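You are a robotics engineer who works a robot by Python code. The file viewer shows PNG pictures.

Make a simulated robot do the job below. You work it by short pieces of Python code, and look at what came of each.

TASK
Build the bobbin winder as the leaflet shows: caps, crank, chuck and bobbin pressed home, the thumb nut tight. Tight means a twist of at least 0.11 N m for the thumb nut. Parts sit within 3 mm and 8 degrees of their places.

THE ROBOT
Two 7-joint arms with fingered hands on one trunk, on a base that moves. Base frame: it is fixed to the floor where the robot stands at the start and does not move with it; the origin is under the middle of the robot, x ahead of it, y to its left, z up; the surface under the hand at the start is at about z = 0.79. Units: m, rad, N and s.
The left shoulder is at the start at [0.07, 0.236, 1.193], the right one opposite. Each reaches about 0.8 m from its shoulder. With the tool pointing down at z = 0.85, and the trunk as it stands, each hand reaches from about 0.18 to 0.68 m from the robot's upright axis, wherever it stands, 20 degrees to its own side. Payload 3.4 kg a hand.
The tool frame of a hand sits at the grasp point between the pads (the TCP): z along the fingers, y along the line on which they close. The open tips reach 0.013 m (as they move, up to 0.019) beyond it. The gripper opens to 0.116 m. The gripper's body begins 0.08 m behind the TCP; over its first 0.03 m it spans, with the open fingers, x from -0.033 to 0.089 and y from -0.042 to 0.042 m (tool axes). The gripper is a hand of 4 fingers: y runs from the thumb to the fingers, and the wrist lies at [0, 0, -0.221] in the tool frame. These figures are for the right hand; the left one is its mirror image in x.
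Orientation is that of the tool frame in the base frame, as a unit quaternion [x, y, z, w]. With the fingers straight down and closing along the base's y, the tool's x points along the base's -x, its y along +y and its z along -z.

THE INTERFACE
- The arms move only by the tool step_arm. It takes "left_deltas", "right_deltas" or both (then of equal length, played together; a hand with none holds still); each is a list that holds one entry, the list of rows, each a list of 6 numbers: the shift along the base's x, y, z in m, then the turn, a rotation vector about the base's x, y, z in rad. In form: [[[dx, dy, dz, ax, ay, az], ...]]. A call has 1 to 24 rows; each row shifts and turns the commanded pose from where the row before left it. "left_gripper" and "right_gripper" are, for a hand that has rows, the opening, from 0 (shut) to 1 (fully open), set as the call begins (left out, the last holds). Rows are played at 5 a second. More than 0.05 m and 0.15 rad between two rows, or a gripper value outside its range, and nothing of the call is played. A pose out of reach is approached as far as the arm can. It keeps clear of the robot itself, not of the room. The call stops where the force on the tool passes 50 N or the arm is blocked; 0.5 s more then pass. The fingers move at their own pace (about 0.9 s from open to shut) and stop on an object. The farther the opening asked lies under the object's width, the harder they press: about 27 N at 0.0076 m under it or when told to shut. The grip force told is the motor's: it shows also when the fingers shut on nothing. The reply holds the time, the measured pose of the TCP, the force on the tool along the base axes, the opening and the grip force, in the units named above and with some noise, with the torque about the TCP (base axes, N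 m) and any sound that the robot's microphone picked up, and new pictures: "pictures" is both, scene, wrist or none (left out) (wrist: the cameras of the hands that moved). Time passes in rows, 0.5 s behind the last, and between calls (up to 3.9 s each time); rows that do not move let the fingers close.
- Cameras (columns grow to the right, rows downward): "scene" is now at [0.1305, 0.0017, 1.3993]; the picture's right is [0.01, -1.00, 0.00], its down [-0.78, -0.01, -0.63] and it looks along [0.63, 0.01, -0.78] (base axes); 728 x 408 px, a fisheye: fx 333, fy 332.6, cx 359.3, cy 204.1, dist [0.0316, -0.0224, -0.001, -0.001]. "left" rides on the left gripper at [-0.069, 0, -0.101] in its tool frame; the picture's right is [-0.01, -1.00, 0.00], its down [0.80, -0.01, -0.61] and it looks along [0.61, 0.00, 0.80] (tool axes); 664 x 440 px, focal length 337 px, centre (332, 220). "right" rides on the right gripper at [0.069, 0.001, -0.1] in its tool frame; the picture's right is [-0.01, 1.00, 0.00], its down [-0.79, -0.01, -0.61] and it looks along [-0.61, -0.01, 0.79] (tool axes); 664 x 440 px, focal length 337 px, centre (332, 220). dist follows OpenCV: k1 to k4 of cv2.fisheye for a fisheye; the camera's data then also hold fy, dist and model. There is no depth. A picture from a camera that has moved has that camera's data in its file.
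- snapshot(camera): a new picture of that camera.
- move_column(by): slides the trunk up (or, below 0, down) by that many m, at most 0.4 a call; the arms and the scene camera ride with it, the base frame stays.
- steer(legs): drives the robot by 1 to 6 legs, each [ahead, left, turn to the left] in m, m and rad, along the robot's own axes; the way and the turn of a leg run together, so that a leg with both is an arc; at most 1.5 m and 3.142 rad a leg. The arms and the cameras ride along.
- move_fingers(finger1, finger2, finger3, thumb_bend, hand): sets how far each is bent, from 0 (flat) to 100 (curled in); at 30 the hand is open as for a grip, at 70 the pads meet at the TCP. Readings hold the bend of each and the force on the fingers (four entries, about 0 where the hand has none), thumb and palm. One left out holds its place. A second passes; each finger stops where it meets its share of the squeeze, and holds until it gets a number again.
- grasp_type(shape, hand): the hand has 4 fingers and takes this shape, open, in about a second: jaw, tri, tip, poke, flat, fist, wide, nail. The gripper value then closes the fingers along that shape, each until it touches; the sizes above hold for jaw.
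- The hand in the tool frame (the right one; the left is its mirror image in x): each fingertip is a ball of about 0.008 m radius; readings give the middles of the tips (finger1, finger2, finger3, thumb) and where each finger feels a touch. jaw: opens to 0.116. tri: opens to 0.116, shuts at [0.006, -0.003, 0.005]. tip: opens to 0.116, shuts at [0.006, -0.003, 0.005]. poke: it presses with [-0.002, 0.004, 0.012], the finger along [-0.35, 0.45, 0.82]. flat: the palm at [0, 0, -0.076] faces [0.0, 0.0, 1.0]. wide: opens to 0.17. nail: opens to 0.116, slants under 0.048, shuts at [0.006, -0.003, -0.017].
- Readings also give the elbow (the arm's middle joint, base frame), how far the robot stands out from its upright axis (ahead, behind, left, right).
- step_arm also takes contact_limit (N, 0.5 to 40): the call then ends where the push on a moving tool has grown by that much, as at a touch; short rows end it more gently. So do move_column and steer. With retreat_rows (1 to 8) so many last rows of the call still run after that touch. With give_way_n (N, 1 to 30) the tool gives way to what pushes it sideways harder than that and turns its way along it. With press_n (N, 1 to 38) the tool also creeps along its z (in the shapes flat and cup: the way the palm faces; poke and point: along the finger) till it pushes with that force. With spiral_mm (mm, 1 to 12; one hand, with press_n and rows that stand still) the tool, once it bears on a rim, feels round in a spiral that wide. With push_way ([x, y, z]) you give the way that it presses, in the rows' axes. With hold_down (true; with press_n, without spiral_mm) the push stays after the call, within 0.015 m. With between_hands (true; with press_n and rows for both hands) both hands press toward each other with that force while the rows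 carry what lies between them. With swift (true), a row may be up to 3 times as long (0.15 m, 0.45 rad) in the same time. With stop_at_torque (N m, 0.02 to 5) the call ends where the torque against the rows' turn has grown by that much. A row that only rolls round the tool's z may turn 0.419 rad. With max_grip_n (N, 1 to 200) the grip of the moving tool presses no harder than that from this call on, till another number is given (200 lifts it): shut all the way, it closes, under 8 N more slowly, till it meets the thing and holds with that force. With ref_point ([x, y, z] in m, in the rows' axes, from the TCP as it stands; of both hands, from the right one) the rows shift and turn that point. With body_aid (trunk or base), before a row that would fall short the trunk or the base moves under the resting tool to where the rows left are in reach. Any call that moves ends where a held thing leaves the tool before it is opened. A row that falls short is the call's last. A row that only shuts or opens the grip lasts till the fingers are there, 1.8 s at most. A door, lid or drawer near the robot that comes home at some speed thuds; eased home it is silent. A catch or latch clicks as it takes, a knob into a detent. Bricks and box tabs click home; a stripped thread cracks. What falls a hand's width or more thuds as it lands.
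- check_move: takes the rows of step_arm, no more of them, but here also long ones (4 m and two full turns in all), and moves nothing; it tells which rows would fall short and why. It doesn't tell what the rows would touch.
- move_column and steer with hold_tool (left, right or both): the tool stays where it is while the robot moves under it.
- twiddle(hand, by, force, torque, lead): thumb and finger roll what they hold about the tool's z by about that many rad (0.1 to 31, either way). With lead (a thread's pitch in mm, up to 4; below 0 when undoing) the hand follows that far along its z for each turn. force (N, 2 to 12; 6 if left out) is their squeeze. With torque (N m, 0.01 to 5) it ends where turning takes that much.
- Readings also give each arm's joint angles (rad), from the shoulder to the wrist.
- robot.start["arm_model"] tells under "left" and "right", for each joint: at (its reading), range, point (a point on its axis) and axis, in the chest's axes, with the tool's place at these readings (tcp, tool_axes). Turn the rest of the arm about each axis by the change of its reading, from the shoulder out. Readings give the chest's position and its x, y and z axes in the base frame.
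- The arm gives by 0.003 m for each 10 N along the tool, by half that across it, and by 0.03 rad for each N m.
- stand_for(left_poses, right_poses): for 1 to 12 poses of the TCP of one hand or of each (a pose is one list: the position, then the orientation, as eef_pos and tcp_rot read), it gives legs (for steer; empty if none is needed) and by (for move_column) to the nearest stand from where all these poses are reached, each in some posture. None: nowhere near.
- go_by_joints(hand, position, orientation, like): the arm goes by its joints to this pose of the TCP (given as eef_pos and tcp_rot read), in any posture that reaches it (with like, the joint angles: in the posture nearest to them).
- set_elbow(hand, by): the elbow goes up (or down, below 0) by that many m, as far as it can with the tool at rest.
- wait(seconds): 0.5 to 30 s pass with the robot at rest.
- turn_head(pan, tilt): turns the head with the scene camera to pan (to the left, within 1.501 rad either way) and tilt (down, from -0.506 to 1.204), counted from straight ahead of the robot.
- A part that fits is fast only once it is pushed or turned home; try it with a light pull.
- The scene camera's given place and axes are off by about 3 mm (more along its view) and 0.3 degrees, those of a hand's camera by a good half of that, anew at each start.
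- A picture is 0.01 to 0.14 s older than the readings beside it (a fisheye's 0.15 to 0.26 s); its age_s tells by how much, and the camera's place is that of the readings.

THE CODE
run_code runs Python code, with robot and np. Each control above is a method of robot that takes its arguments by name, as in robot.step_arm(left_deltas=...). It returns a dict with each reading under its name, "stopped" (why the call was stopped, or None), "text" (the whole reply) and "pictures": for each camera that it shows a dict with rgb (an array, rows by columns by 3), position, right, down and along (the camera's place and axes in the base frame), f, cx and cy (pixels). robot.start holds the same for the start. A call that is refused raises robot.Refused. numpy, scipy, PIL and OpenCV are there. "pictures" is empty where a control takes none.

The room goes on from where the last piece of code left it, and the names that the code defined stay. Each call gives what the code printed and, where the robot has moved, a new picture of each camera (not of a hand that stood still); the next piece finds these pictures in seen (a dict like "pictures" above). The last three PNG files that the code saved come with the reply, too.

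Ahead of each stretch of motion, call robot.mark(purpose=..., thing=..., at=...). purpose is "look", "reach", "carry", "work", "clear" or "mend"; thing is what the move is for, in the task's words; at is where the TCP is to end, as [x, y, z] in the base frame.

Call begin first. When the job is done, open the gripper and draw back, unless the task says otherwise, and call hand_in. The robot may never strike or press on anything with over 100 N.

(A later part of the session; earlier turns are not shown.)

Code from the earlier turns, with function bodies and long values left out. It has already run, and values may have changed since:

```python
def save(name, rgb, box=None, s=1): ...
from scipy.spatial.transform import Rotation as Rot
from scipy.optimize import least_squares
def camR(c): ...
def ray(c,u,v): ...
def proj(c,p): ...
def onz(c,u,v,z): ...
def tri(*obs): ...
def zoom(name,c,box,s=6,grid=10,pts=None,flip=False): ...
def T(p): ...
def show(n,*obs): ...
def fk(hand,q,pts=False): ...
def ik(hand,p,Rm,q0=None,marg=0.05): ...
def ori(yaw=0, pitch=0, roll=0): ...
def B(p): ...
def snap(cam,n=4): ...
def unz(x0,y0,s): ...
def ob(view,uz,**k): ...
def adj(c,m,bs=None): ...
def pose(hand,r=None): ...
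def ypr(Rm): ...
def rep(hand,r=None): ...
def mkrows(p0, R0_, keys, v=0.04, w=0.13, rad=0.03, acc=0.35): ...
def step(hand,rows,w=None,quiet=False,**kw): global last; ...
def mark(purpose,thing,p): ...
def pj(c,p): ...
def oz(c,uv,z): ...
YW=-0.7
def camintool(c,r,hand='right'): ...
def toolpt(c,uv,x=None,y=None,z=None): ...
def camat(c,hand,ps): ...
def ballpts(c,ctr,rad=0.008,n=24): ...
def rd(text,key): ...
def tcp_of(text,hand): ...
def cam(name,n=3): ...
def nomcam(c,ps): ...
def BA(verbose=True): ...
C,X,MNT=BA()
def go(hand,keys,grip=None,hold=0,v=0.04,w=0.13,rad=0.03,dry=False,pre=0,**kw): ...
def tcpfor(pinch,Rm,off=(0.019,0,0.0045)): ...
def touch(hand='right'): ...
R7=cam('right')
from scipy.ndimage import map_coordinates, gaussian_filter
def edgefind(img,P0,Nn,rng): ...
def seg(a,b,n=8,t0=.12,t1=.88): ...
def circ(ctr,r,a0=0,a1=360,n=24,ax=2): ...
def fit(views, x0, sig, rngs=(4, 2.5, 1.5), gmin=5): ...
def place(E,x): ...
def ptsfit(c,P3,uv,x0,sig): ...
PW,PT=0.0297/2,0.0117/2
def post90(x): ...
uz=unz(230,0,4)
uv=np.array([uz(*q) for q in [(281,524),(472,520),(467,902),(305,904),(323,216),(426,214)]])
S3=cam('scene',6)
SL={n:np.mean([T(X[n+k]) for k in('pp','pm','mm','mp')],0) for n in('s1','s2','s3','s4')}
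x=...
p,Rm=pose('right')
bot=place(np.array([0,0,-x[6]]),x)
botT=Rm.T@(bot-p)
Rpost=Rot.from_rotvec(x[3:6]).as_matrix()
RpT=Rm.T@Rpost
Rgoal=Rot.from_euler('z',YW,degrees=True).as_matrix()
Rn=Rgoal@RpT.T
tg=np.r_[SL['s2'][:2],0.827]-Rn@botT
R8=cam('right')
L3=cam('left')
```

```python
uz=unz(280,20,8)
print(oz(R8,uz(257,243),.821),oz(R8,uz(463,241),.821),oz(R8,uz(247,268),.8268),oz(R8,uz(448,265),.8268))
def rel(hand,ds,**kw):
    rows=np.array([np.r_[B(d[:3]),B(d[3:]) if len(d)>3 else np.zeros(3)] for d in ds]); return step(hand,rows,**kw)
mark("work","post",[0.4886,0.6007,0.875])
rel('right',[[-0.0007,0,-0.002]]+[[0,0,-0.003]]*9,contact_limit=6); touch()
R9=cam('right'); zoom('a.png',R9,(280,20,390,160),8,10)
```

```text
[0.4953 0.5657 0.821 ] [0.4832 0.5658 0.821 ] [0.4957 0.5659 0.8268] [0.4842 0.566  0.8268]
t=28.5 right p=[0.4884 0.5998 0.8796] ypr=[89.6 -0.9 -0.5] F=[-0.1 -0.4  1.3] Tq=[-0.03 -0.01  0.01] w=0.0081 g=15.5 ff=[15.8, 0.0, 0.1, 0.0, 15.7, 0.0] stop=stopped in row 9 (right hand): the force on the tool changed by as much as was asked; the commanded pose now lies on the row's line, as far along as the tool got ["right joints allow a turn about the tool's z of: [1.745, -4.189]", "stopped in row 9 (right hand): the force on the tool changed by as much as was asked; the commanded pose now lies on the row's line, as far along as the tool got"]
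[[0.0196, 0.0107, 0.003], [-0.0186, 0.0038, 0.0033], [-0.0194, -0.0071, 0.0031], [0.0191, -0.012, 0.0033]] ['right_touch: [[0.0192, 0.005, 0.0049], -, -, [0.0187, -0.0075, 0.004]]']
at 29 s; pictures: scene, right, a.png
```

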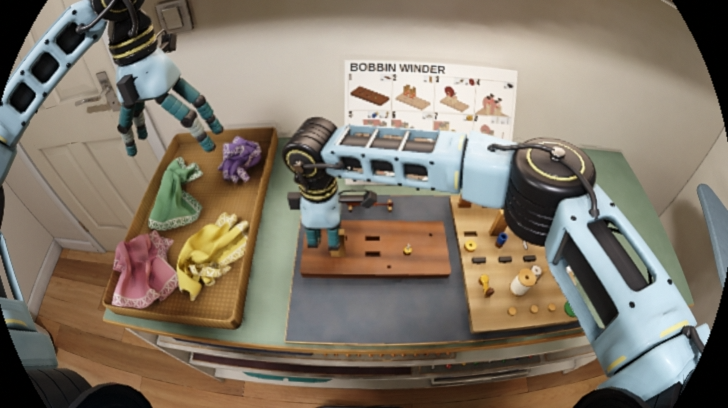

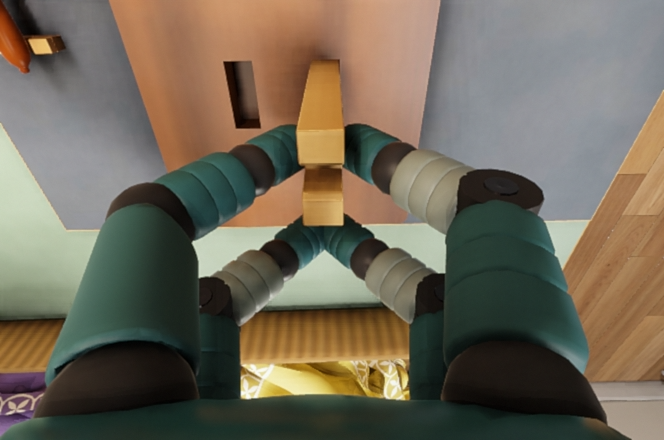

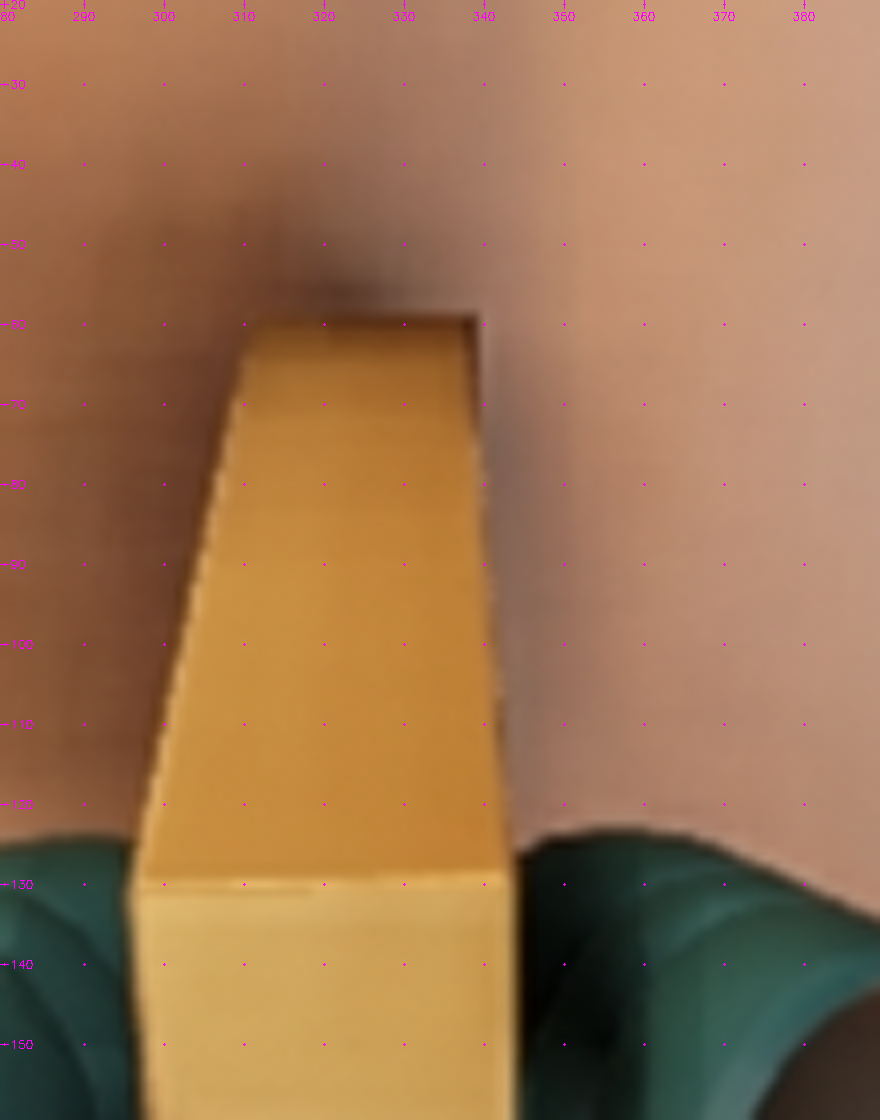

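```python
pts=[pj(R9,np.r_[T(X['s1'+k])[:2],z]) for k in('pp','pm') for z in (.821,.809,.803)]
c=dict(R9); c['rgb']=(255*(R9['rgb']/255.)**0.55).astype(np.uint8)
zoom('a.png',c,(210,50,280,140),11,10,pts=pts)
```

```text
at 29 s; pictures: a.png
```

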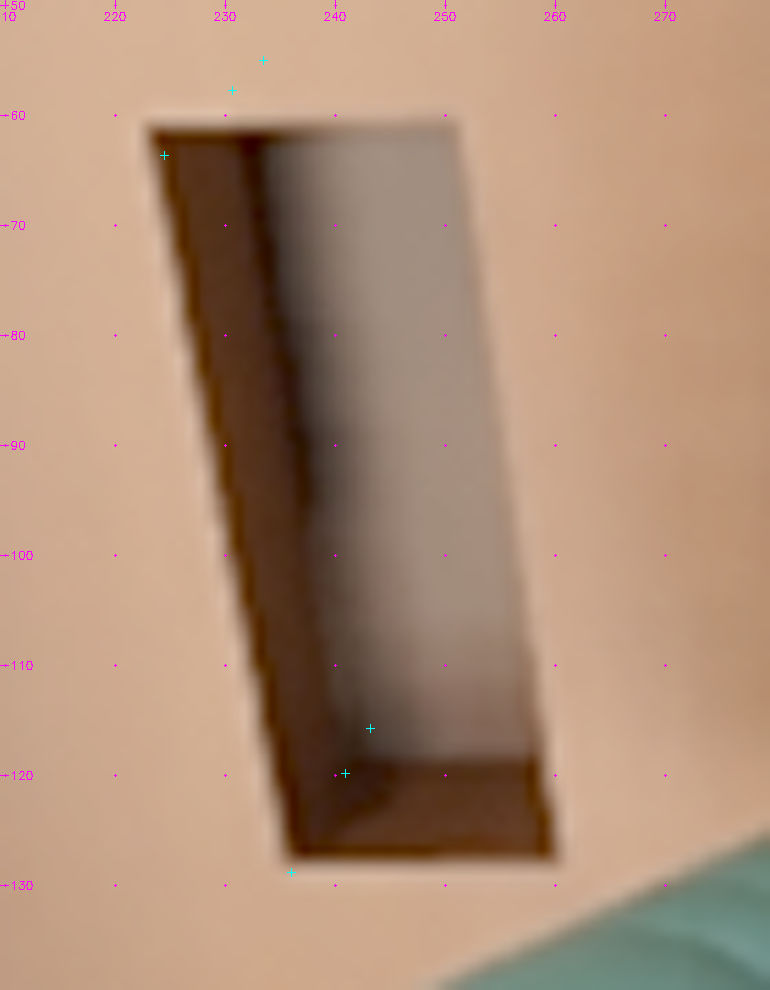

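```python
PC={n:np.mean([T(X[n+k]) for k in('pp','pm','mm','mp') if n+k in X],0) for n in('p2','p3')}; PC['p4']=(T(X['p4mm'])+T(X['p4pp']))/2; print(PC)
Rm=ori(YW); tg=tcpfor(np.r_[PC['p3'][:2],0.882],Rm); print(tg)
p,R_=pose('right')
keys=[(p+[0,0,0.05],None,0.025),(tg+[-0.01,0.02,0.055],Rm),(tg+[0,0,0.032],Rm)]
go('right',keys,dry=True,pre=2)
mark("reach","post",tg)
go('right',keys,grip=0.038,pre=2)
R10=cam('right'); zoom('a.png',R10,(200,0,460,240),4,20,pts=[pj(R10,T(X['p3'+k])) for k in('pp','pm','mm','mp')])
```

```text
{'p2': array([0.5379, 0.2355, 0.8943]), 'p3': array([0.6188, 0.2944, 0.893 ]), 'p4': array([0.6177, 0.2345, 0.8936])}
[0.6378 0.2942 0.8865]
19 every row is in reach
right fingertips at the last pose, as now bent (base frame): [[0.688, 0.039, 0.913], [0.721, 0.018, 0.915], [0.716, 0.008, 0.914], [0.679, 0.019, 0.913]]
t=33.8 right p=[0.6362 0.2929 0.917 ] ypr=[-0.5  0.1  0.1] F=[ 0.6 -0.5 -0.4] Tq=[-0.05  0.01 -0.03] w=0.0383 g=0.0 ff=[0.0, 0.0, 0.0, 0.0, 0.0, 0.1] stop=None ["right joints allow a turn about the tool's z of: [1.047, -4.887]"]
at 34 s; pictures: scene, right, a.png
```

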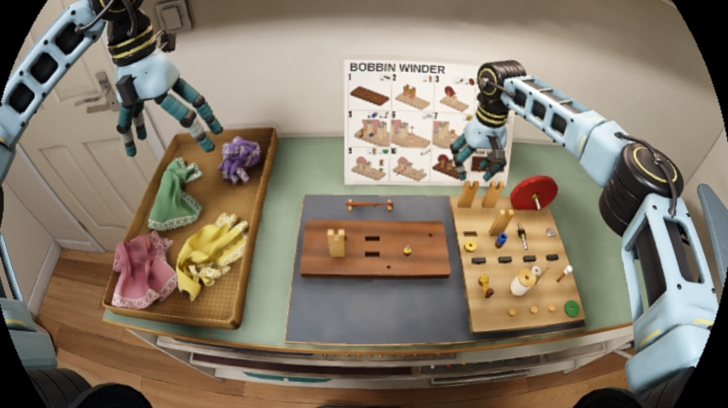

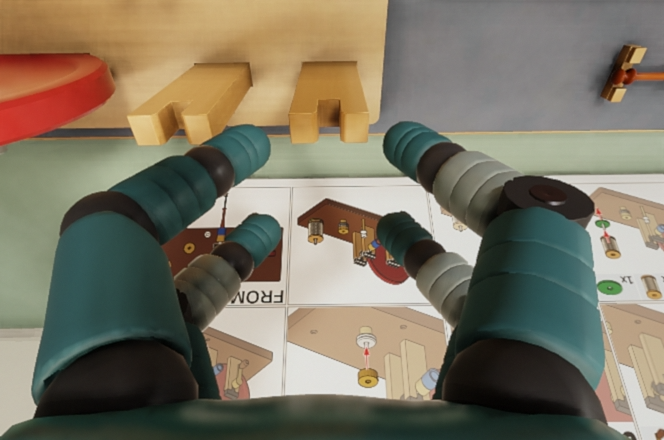

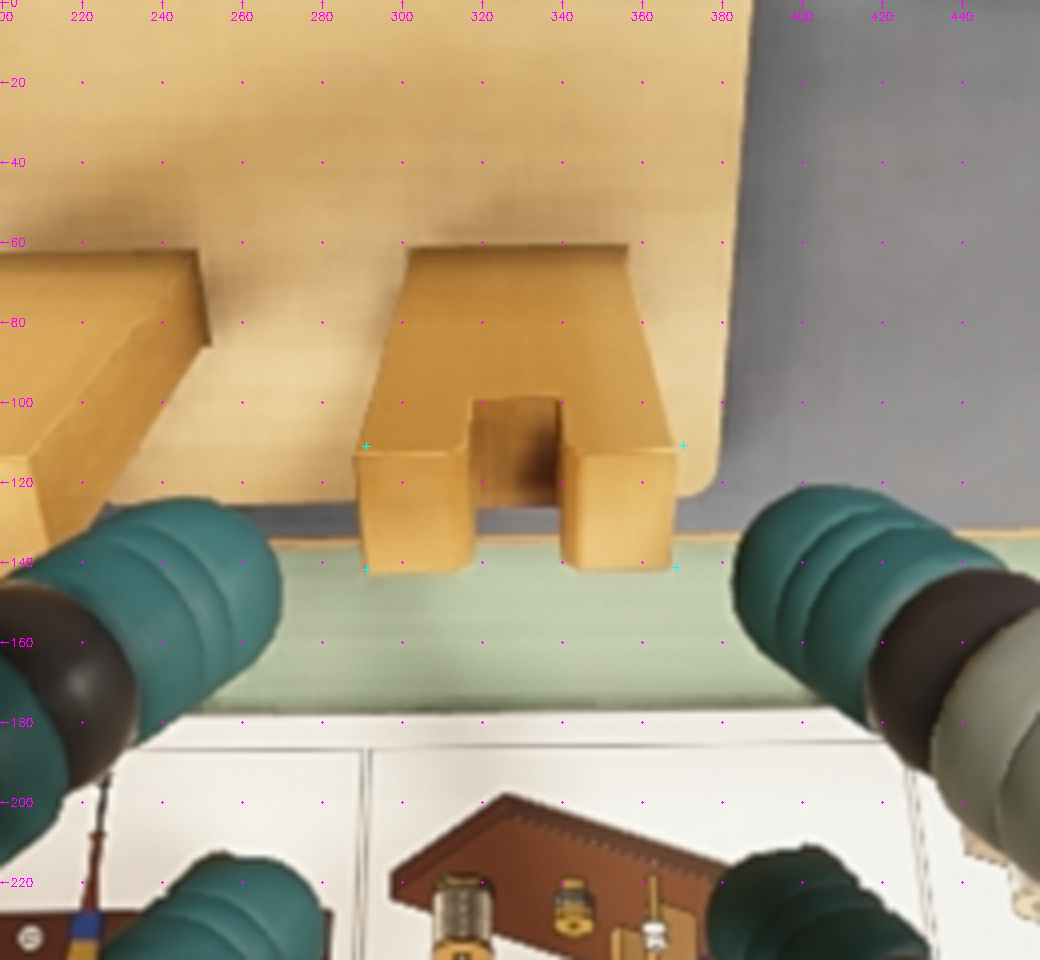

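```python
uz=unz(200,0,4)
q=np.array([oz(R10,uz(*xy),.8937) for xy in [(355,455),(677,452),(673,570),(366,573)]]); print(q)
ctr=q.mean(0); Rm=ori(YW); tg=tcpfor(np.r_[ctr[:2],0.882],Rm)
go('right',[(tg+[0,0,.018],Rm),(tg,Rm)],v=0.02)
step('right',np.zeros((3,6)),0.0,max_grip_n=16); touch()
mark("carry","post",[0.545,0.581,0.892])
p,R_=pose('right')
go('right',[(p+[0,0,0.03],None)],v=0.012); touch()
R11=cam('right'); zoom('a.png',R11,(230,20,430,220),5,10)
```

```text
[[0.6131 0.279  0.8937]
 [0.6135 0.3087 0.8937]
 [0.6251 0.3088 0.8937]
 [0.6247 0.2789 0.8937]]
t=35.3 right p=[0.6371 0.2943 0.8882] ypr=[-1.1 -0.   0.1] F=[-0.1  0.6 -0.5] Tq=[-0.01 -0.01 -0.03] w=0.0383 g=0.0 ff=[0.0, 0.0, 0.0, 0.0, 0.1, 0.1] stop=None ["right joints allow a turn about the tool's z of: [1.047, -4.887]"]
t=37.5 right p=[0.6367 0.2945 0.8879] ypr=[-1.1 -0.   0.1] F=[-0.2  0.7  0.1] Tq=[-0.02  0.01 -0.04] w=0.0182 g=15.7 ff=[15.0, 0.0, 0.0, 0.1, 14.7, 0.0] stop=None ["right joints allow a turn about the tool's z of: [1.047, -4.887]"]
[[0.019, 0.0197, 0.0037], [-0.0192, 0.0053, 0.0034], [-0.0194, -0.0056, 0.0039], [0.019, -0.0197, 0.0045]] ['right_touch: [[0.0184, 0.015, 0.0032], -, -, [0.0189, -0.0153, 0.0043]]']
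t=38.8 right p=[0.6375 0.296  0.9177] ypr=[-1.1 -0.   0.1] F=[ 0.4 -0.1 -0.8] Tq=[0.   0.02 0.01] w=0.0182 g=15.6 ff=[14.8, 0.0, 0.0, 0.0, 14.8, 0.0] stop=None ["right joints allow a turn about the tool's z of: [1.047, -4.887]"]
[[0.019, 0.0197, 0.0037], [-0.0192, 0.0053, 0.0034], [-0.0194, -0.0056, 0.0039], [0.019, -0.0197, 0.0045]] ['right_touch: [[0.0189, 0.0148, 0.0045], -, -, [0.0183, -0.0151, 0.0037]]']
at 39 s; pictures: scene, right, a.png
```

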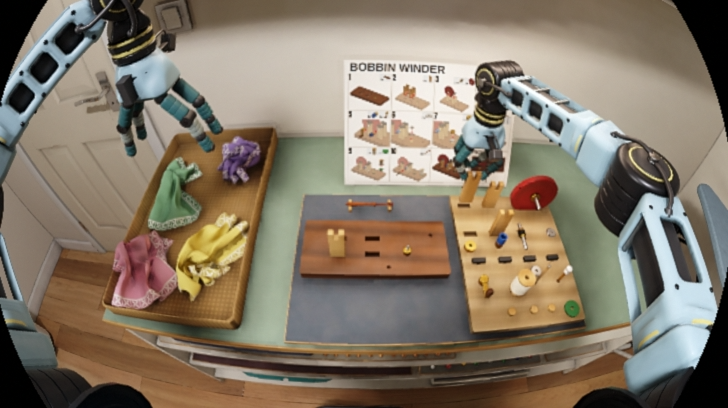

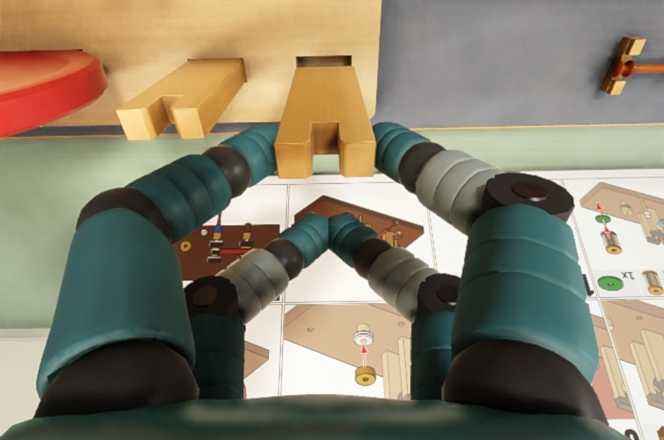

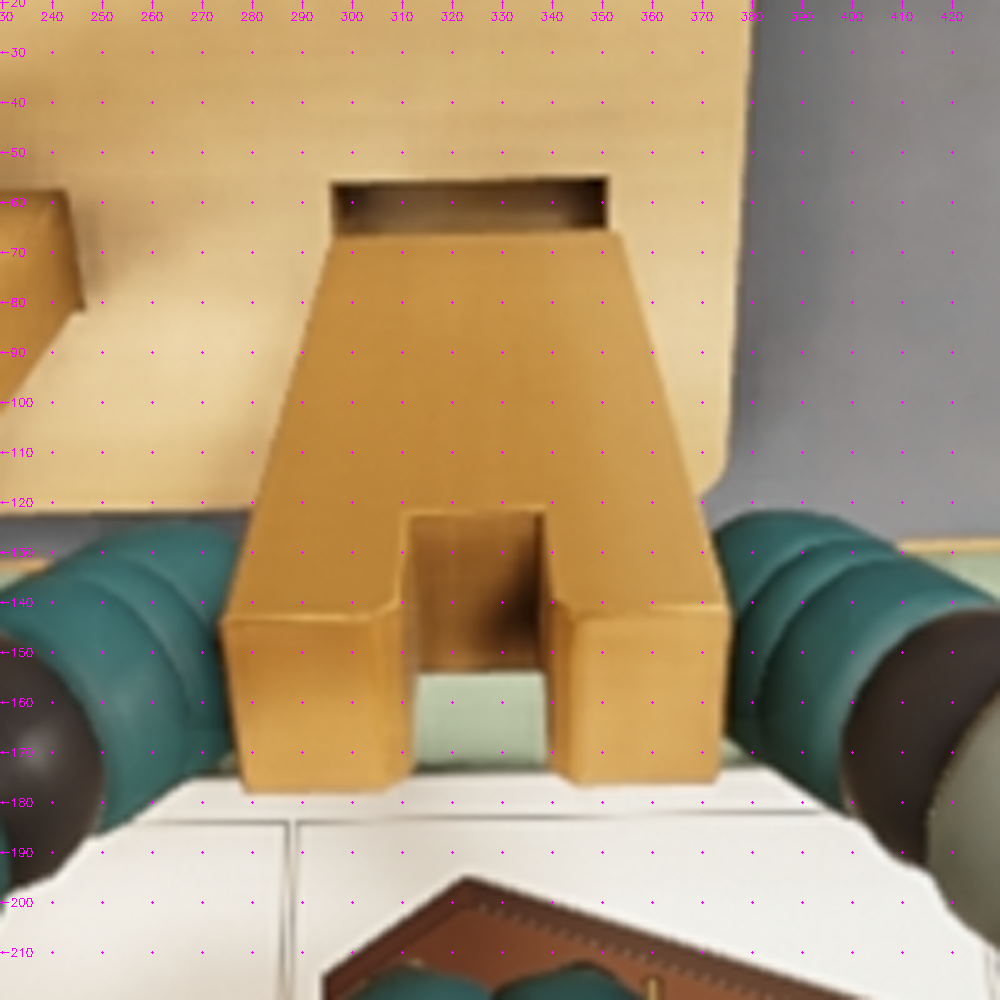

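```python
uz=unz(230,20,5)
def post0fit(c,uv,x0):
    return ptsfit(c,lambda x:place(np.array([[-PT,-PW,0],[-PT,PW,0],[PT,PW,0],[PT,-PW,0],[-PT,-PW,-x[6]],[-PT,PW,-x[6]]]),x),uv,x0,np.array([.002,.002,.002,.03,.03,.03,.001]))
uv=np.array([uz(*q) for q in [(221,620),(728,606),(719,783),(244,793),(334,236),(621,231)]])
x=post0fit(R11,uv,[.619,.296,.924,0,0,0,.091]); print(x,ptsfit.res)
def ona(c,uv,a):
    d=T(ray(c,*uv)); o=T(c['position']); return o+d*(a-o[0])/d[0]
def onb(c,uv,b):
    d=T(ray(c,*uv)); o=T(c['position']); return o+d*(b-o[1])/d[1]
print('notch',ona(R11,uz(404,516),x[0]-PT),ona(R11,uz(546,512),x[0]-PT))
def plan_post(x,slot,zb=0.827):
    p,Rm=pose('right'); bot=place(np.array([0,0,-x[6]]),x); botT=Rm.T@(bot-p)
    Rn=Rgoal@(Rm.T@Rot.from_rotvec(x[3:6]).as_matrix()).T
    tg=np.r_[SL[slot][:2],zb]-Rn@botT; print(bot,botT,ypr(Rn),tg); return p,Rn,tg,botT
p,Rn,tg,botT=plan_post(x,'s1')
go('right',[(p+[-0.015,0.05,0.02],None),(tg+[0.012,-0.04,0.03],Rn),(tg,Rn,0.02)])
R12=cam('right'); zoom('a.png',R12,(260,20,400,160),7,10)
```

```text
[ 0.6181  0.2962  0.9249 -0.0111 -0.0021 -0.0132  0.0919] [ 0.1 -0.1  0.1  0.2 -0.3 -0.2  0.1  0.1 -0.4  0.2  0.4 -0.2]
notch [0.6122 0.2914 0.9094] [0.6122 0.3008 0.9095]
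[0.6183 0.2952 0.833 ] [ 0.0192 -0.0014  0.0847] [-1.0726 -0.1384  0.7518] [0.5455 0.5808 0.9117]
t=41.5 right p=[0.546  0.5821 0.9116] ypr=[-0.8 -0.1  0.7] F=[-0.9 -1.  -0.2] Tq=[0.01 0.   0.  ] w=0.0182 g=16.2 ff=[14.8, 0.0, 0.1, 0.0, 14.7, 0.0] stop=None ["right joints allow a turn about the tool's z of: [0.349, -5.585]"]
at 41 s; pictures: scene, right, a.png
```

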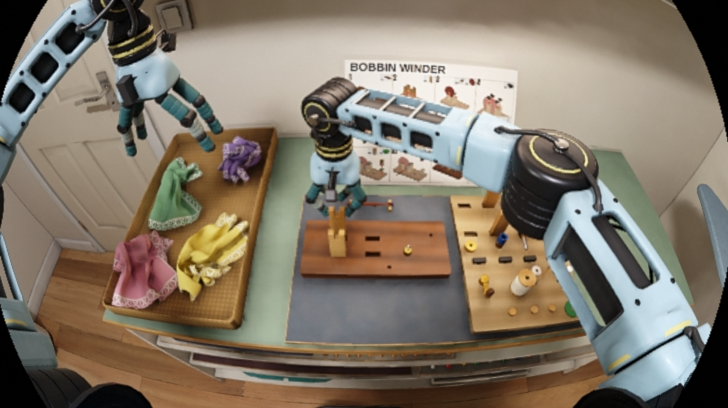

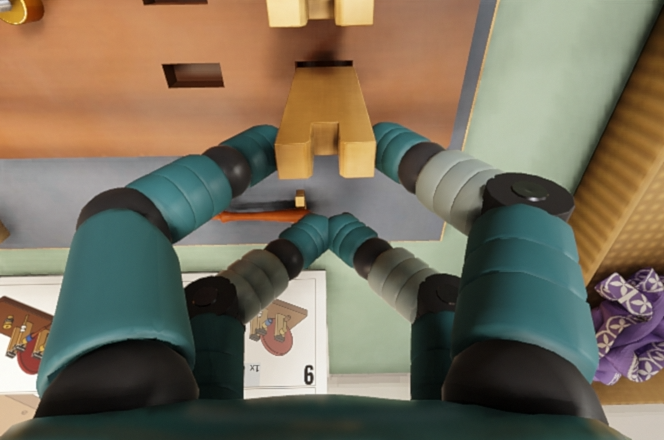

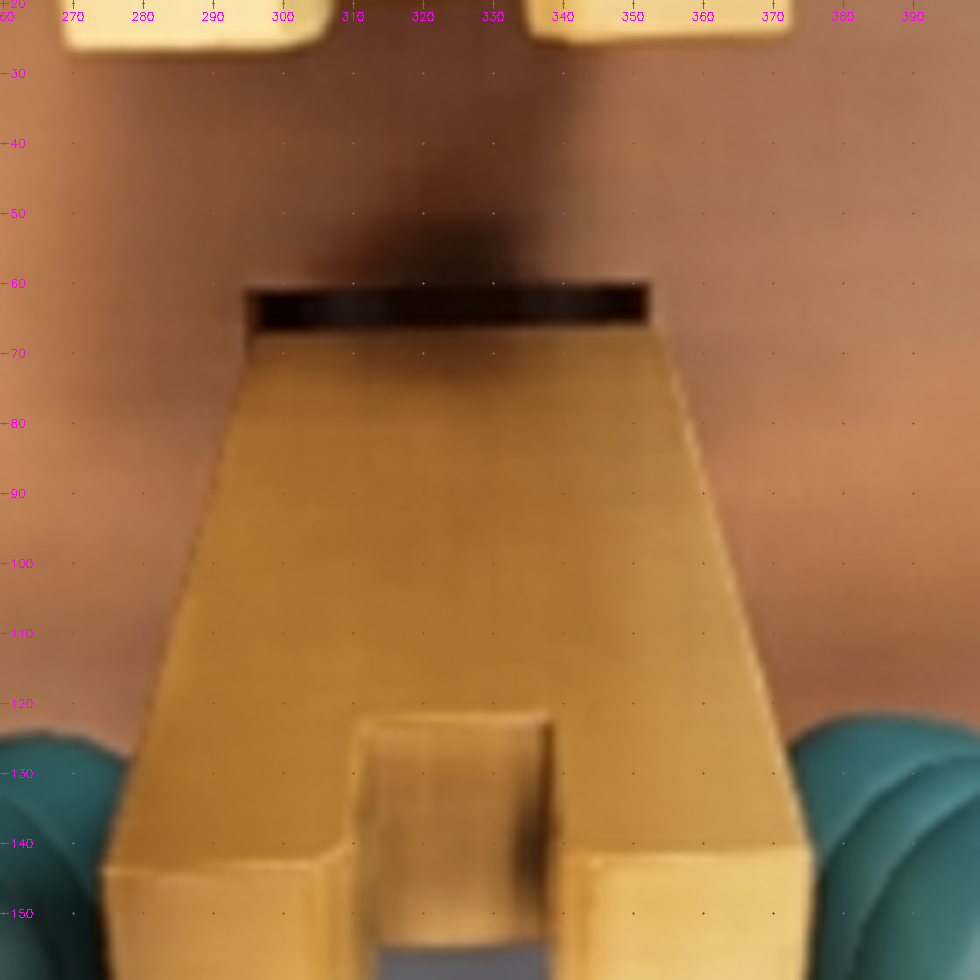

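```python
uz=unz(260,20,7)
p,Rm=pose('right'); zb=(p+Rm@botT)[2]
s_=np.array([oz(R12,uz(243,288),.821),oz(R12,uz(650,283),.821)]); b_=np.array([oz(R12,uz(252,332),zb),oz(R12,uz(654,326),zb)]); print(zb,s_,b_)
d=s_.mean(0)-b_.mean(0)+[0.0003,0,0]; print(d)
mark("work","post",p+[d[0],d[1],-0.018])
rel('right',[[d[0],d[1],-0.002]]+[[0,0,-0.003]]*8,contact_limit=6); touch()
R13=cam('right'); zoom('a.png',R13,(260,20,400,160),7,10)
```

```text
0.82693936900443 [[0.5189 0.566  0.821 ]
 [0.5195 0.5963 0.821 ]] [[0.5207 0.567  0.8269]
 [0.5211 0.5963 0.8269]]
[-0.0014 -0.0004 -0.0059]
t=44.0 right p=[0.546  0.5805 0.8908] ypr=[-0.8 -0.2  0.7] F=[-0.3 -1.2  1.5] Tq=[ 0.    0.04 -0.03] w=0.0183 g=16.3 ff=[16.1, 0.0, 0.0, 0.0, 16.3, 0.0] stop=stopped in row 9 (right hand): the force on the tool changed by as much as was asked; the commanded pose now lies on the row's line, as far along as the tool got ["right joints allow a turn about the tool's z of: [0.349, -5.585]", "stopped in row 9 (right hand): the force on the tool changed by as much as was asked; the commanded pose now lies on the row's line, as far along as the tool got"]
[[0.019, 0.0197, 0.0037], [-0.0192, 0.0053, 0.0034], [-0.0194, -0.0056, 0.0039], [0.019, -0.0197, 0.0045]] ['right_touch: [[0.0188, 0.0147, 0.0042], -, -, [0.0189, -0.0146, 0.004]]']
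at 44 s; pictures: scene, right, a.png
```

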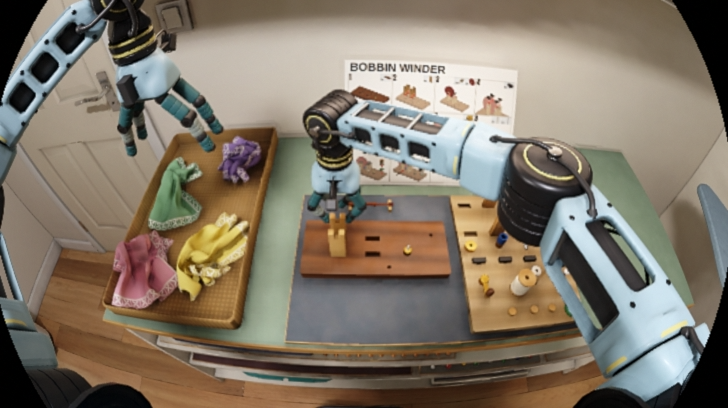

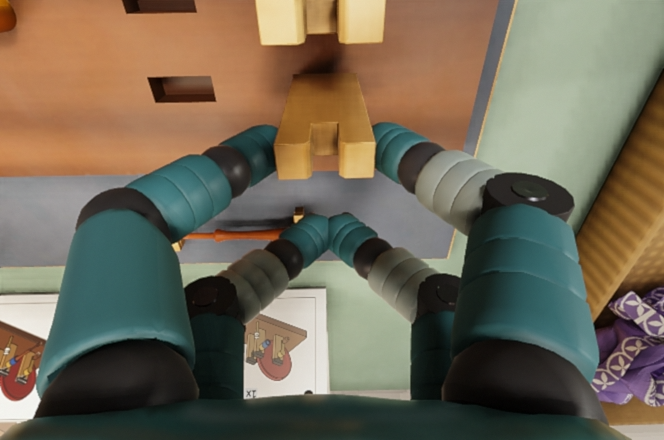

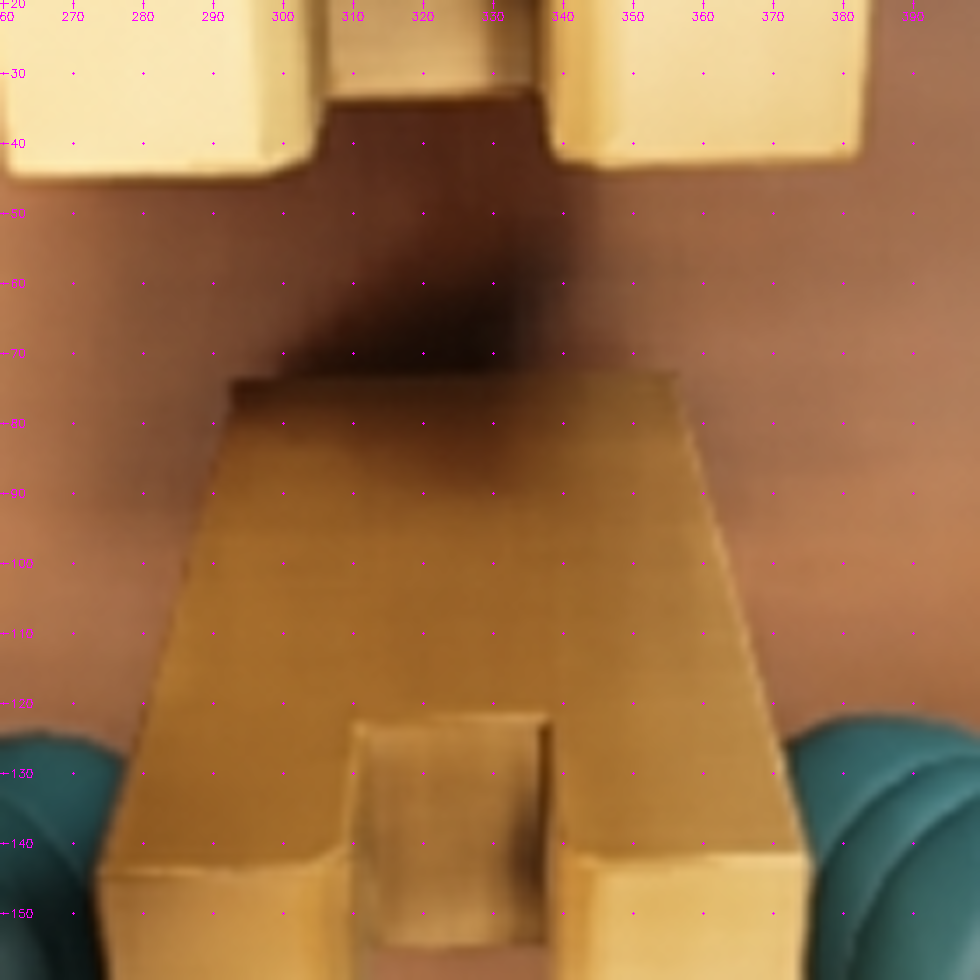

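```python
for z in (.896,.898,.900,.902):
    a_=oz(R13,uz(5,177),z);b_=oz(R13,uz(861,159),z);c_=oz(R13,uz(96,871),z);d_=oz(R13,uz(812,855),z)
    print(z,(a_+b_)/2,np.linalg.norm(a_-b_),(c_+d_)/2,np.linalg.norm(c_-d_))
Rm=ori(90+YW); tg=tcpfor(np.r_[PC['p4'][:2],0.870],Rm); print(tg)
p,R_=pose('right')
keys=[(p+[0,0,0.04],None,0.025),(tg+[-0.01,0.04,0.065],Rm),(tg+[0,0,0.04],Rm)]
mark("reach","post",tg)
go('right',keys,grip=0.038,pre=2)
R14=cam('right'); zoom('a.png',R14,(230,0,430,240),4,20,pts=[pj(R14,T(X['p4'+k])) for k in('pp','mm','mp')])
```

```text
0.896 [0.4951 0.5807 0.896 ] 0.030797126016542276 [0.5219 0.5804 0.896 ] 0.0306550595944371
0.898 [0.4948 0.5808 0.898 ] 0.030145594116768825 [0.521  0.5805 0.898 ] 0.03000653319608101
0.9 [0.4945 0.5808 0.9   ] 0.029494062216995597 [0.5201 0.5805 0.9   ] 0.029358006797724812
0.902 [0.4941 0.5808 0.902 ] 0.02884253031722226 [0.5192 0.5806 0.902 ] 0.028709480399368725
[0.6179 0.2535 0.8745]
t=48.8 right p=[0.6178 0.2519 0.9153] ypr=[89.2  0.1  0.2] F=[-0.3 -0.6 -1.3] Tq=[-0.    0.01 -0.01] w=0.0381 g=0.0 ff=[0.0, 0.0, 0.0, 0.1, 0.1, 0.0] stop=None ["right joints allow a turn about the tool's z of: [2.618, -3.316]"]
at 49 s; pictures: scene, right, a.png
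```

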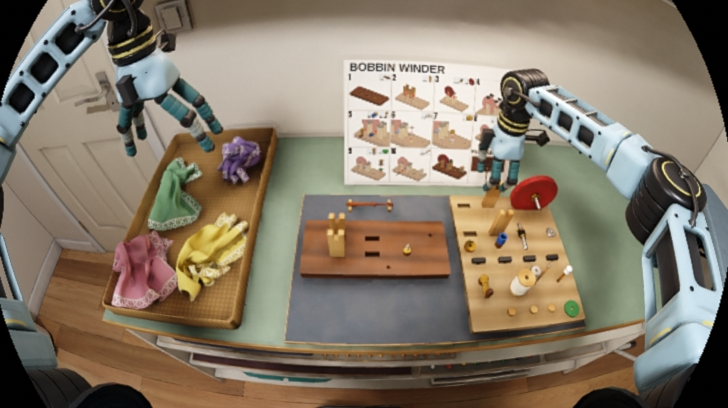

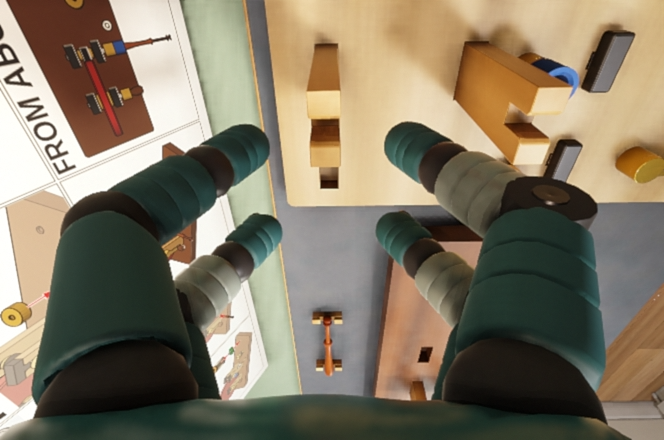

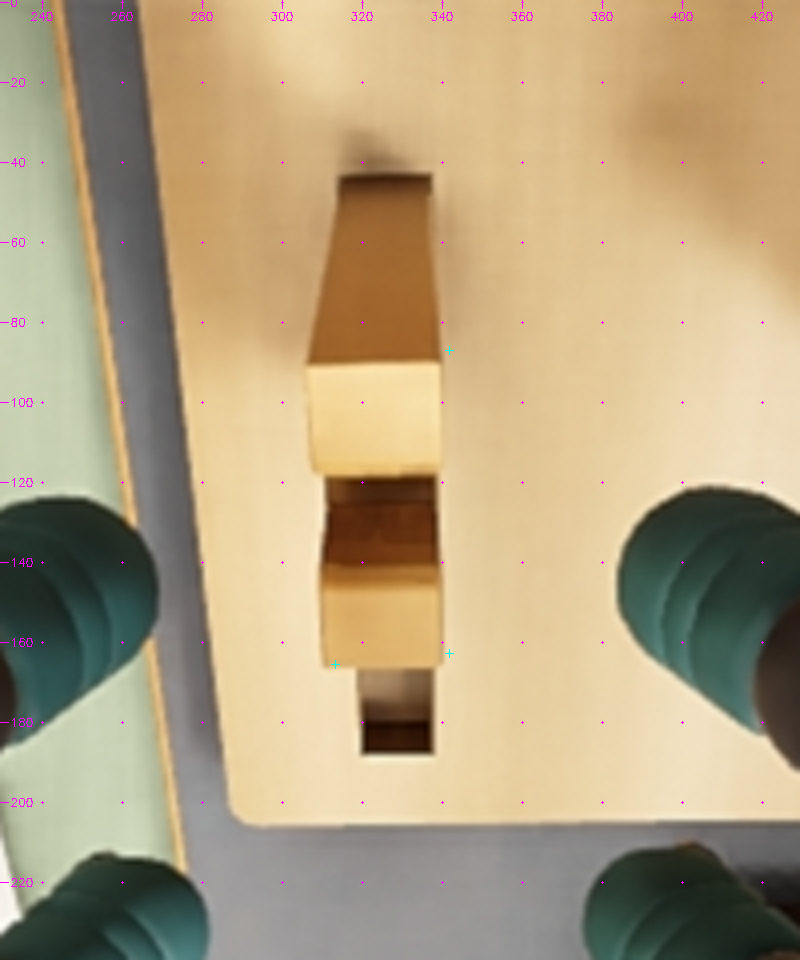

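```python
uz=unz(230,0,4)
q=np.array([oz(R14,uz(*xy),.8937) for xy in [(305,364),(441,361),(443,665),(323,667)]]); print(q)
ctr=q.mean(0); Rm=ori(90+YW); tg=tcpfor(np.r_[ctr[:2],0.870],Rm)
go('right',[(tg+[0,0,.025],Rm),(tg,Rm)],v=0.02,grip=0.03)
step('right',np.zeros((3,6)),0.0,max_grip_n=16); touch()
mark("carry","post",[0.487,0.53,0.88])
p,R_=pose('right')
go('right',[(p+[0,0,0.035],None)],v=0.015)
R15=cam('right'); zoom('a.png',R15,(270,30,390,240),5,10)
```

```text
[[0.6244 0.2203 0.8937]
 [0.6126 0.2203 0.8937]
 [0.6127 0.2501 0.8937]
 [0.6248 0.25   0.8937]]
t=50.3 right p=[0.6171 0.2547 0.8725] ypr=[89.2  0.1  0.1] F=[ 0.1 -0.3  0.4] Tq=[-0.03 -0.   -0.03] w=0.0298 g=0.0 ff=[0.0, 0.0, 0.1, 0.0, 0.0, 0.0] stop=None ["right joints allow a turn about the tool's z of: [2.618, -3.316]"]
t=52.3 right p=[0.6171 0.2548 0.8724] ypr=[89.2  0.2  0.1] F=[-0.1  0.6 -0.1] Tq=[-0.    0.01  0.01] w=0.0052 g=16.0 ff=[13.9, 0.1, 0.1, 0.1, 13.8, 0.0] stop=None ["right joints allow a turn about the tool's z of: [2.618, -3.316]"]
[[0.0201, 0.0125, 0.004], [-0.0199, 0.0041, 0.0033], [-0.0189, -0.0066, 0.0036], [0.0187, -0.0111, 0.0042]] ['right_touch: [[0.0194, 0.0061, 0.0041], -, -, [0.0192, -0.0067, 0.0036]]']
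t=53.8 right p=[0.6185 0.2556 0.9087] ypr=[89.2  0.2  0.1] F=[0.2 0.2 0. ] Tq=[-0.03  0.01  0.01] w=0.0052 g=16.2 ff=[14.2, 0.0, 0.1, 0.0, 14.2, 0.1] stop=None ["right joints allow a turn about the tool's z of: [2.618, -3.316]"]
at 54 s; pictures: scene, right, a.png
```

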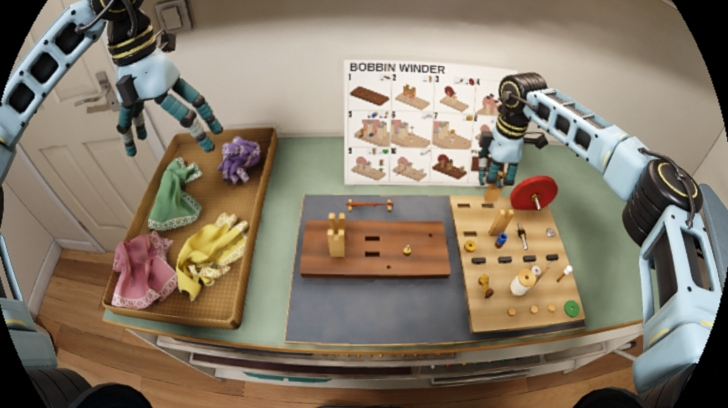

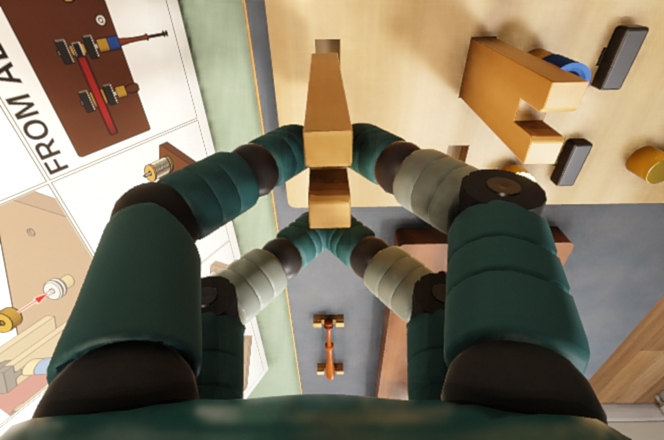

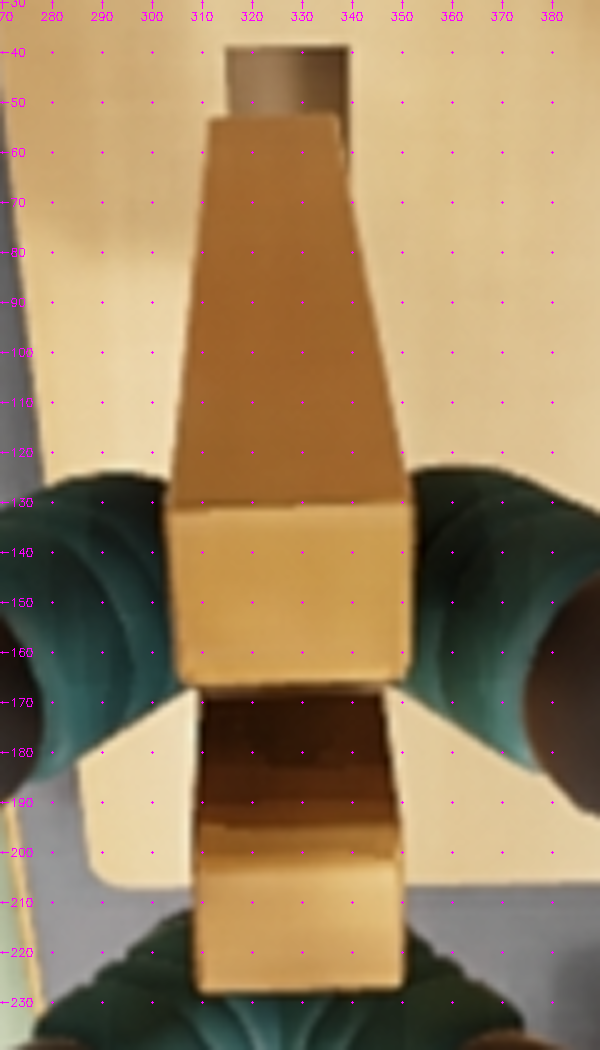

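```python
uz=unz(270,30,5)
uv=np.array([uz(*q) for q in [(166,506),(416,501),(404,990),(195,993),(209,118),(337,115)]])
x=ptsfit(R15,lambda x:place(np.array([[PT,-PW,0],[-PT,-PW,0],[-PT,PW,0],[PT,PW,0],[PT,-PW,-x[6]],[-PT,-PW,-x[6]]]),x),uv,[.618,.236,.93,0,0,0,.0915],np.array([.002,.002,.002,.03,.03,.03,.0005]));print(x,ptsfit.res)
p,Rn,tg,botT=plan_post(x,'s4')
go('right',[(p+[-0.012,0.05,0.022],None),(tg+[0.008,-0.025,0.035],Rn),(tg,Rn,0.02)])
R16=cam('right'); zoom('a.png',R16,(280,20,390,160),8,10)
```

```text
[ 0.6171  0.2351  0.9314  0.0123 -0.0303 -0.0182  0.0914] [ 0.4 -0.2 -0.5 -0.1 -0.8  0.   0.8  0.4 -0.  -0.2  0.1  0. ]
[0.6199 0.2362 0.84  ] [ 0.0195 -0.0014  0.0687] [89.5224 -1.5164 -0.569 ] [0.4878 0.5318 0.8955]
t=57.5 right p=[0.4872 0.5313 0.8945] ypr=[89.5 -1.7 -0.8] F=[-0.2  0.8 -0.1] Tq=[-0.01 -0.01  0.02] w=0.0052 g=15.9 ff=[14.0, 0.1, 0.1, 0.0, 14.1, 0.0] stop=None ["right joints allow a turn about the tool's z of: [1.745, -4.189]"]
at 57 s; pictures: scene, right, a.png
```

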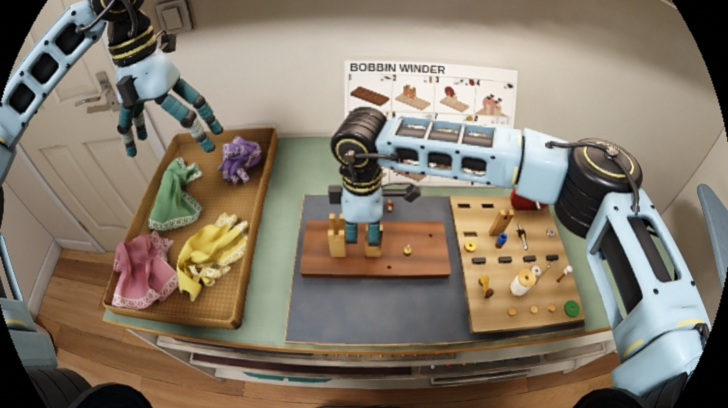

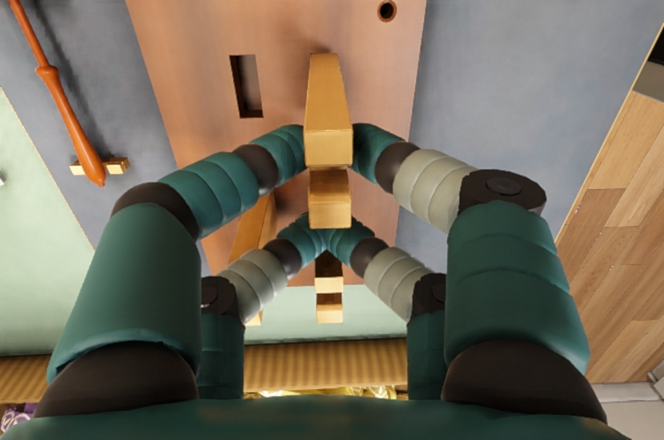

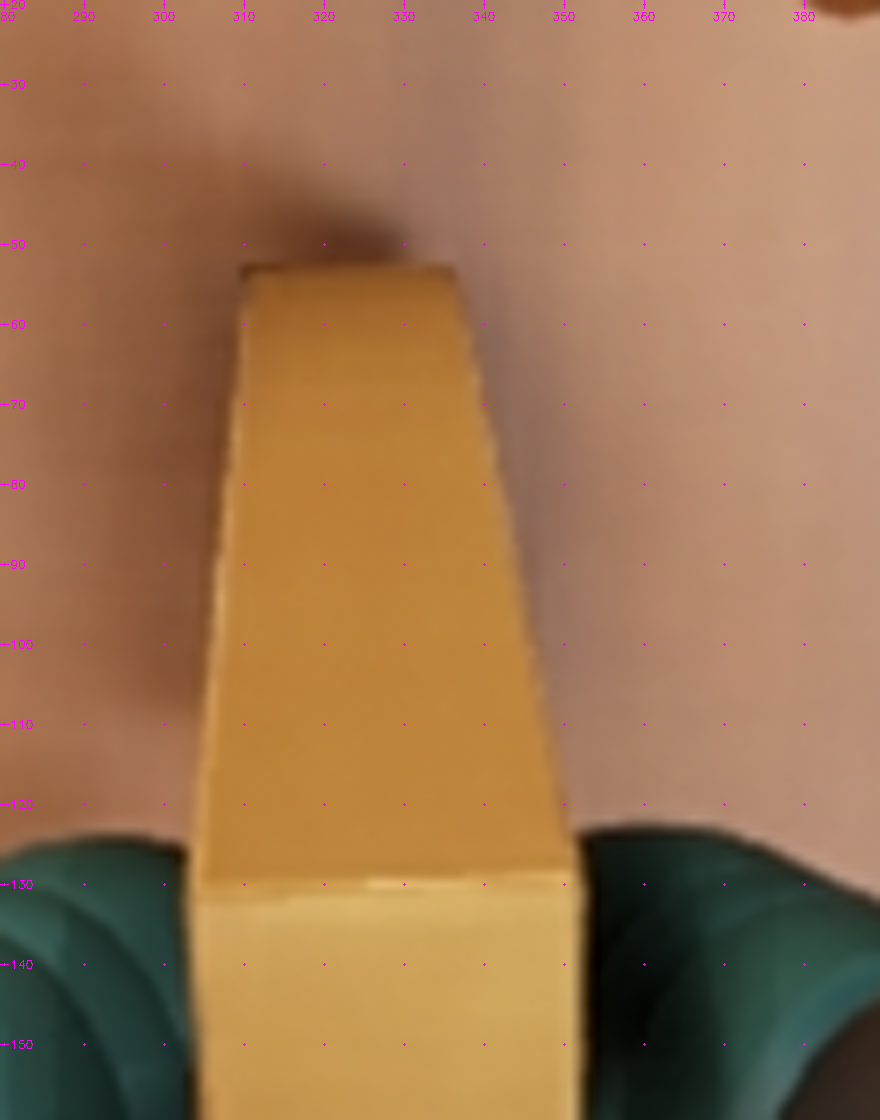

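```python
p,Rm=pose('right'); mark("work","post",p+[0.0007,0.0006,-0.018])
rel('right',[[0.0007,0.0006,-0.002]]+[[0,0,-0.003]]*8,contact_limit=6)
R17=cam('right')
p,Rm=pose('right'); print('bottom',p+Rm@botT)
```

```text
t=59.9 right p=[0.4885 0.5325 0.8762] ypr=[89.5 -1.7 -0.8] F=[-0.1 -0.1  1.5] Tq=[ 0.   -0.01 -0.02] w=0.0052 g=16.6 ff=[14.9, 0.1, 0.0, 0.0, 14.6, 0.0] stop=stopped in row 9 (right hand): the force on the tool changed by as much as was asked; the commanded pose now lies on the row's line, as far along as the tool got ["right joints allow a turn about the tool's z of: [1.745, -4.189]", "stopped in row 9 (right hand): the force on the tool changed by as much as was asked; the commanded pose now lies on the row's line, as far along as the tool got"]
bottom [0.4876 0.512  0.8078]
at 60 s; pictures: scene, right
```

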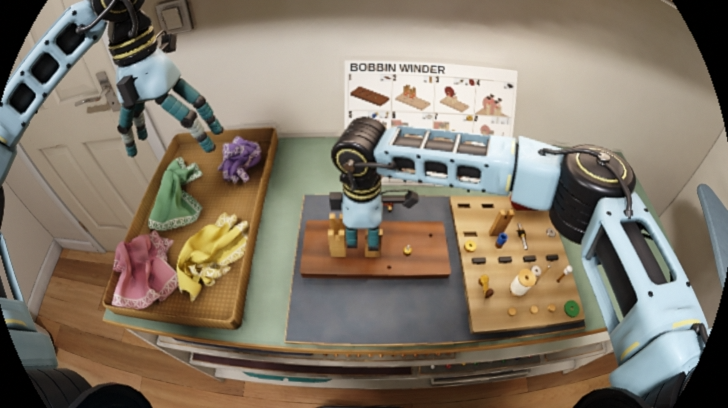

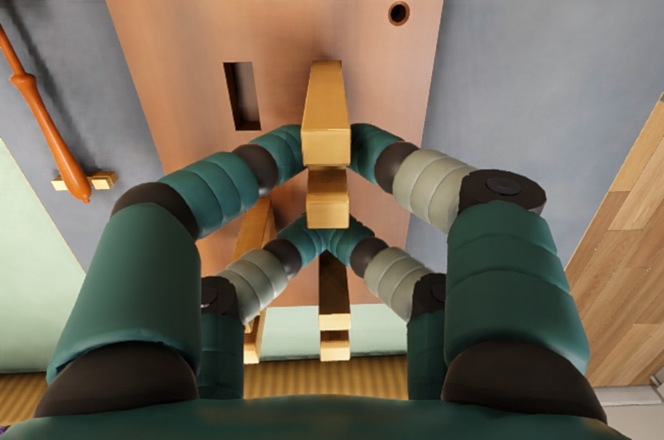

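```python
Rm=ori(YW); tg=tcpfor(np.r_[PC['p2'][:2],0.882],Rm); print(tg)
p,R_=pose('right')
keys=[(p+[0,-0.002,0.052],None,0.025),(tg+[-0.005,0.03,0.05],Rm),(tg+[0,0,0.03],Rm)]
mark("reach","post",tg)
go('right',keys,grip=0.038,pre=2)
R18=cam('right'); zoom('a.png',R18,(200,0,460,240),4,20,pts=[pj(R18,T(X['p2'+k])) for k in('pp','pm','mm','mp')])
```

```text
[0.5569 0.2353 0.8865]
t=65.9 right p=[0.5573 0.2335 0.9158] ypr=[-0.4 -0.   0.2] F=[-0.2  0.1  0.7] Tq=[0.01 0.01 0.03] w=0.037 g=0.1 ff=[0.0, 0.1, 0.0, 0.0, 0.0, 0.1] stop=None ["right joints allow a turn about the tool's z of: [0.873, -5.061]"]
at 66 s; pictures: scene, right, a.png
```

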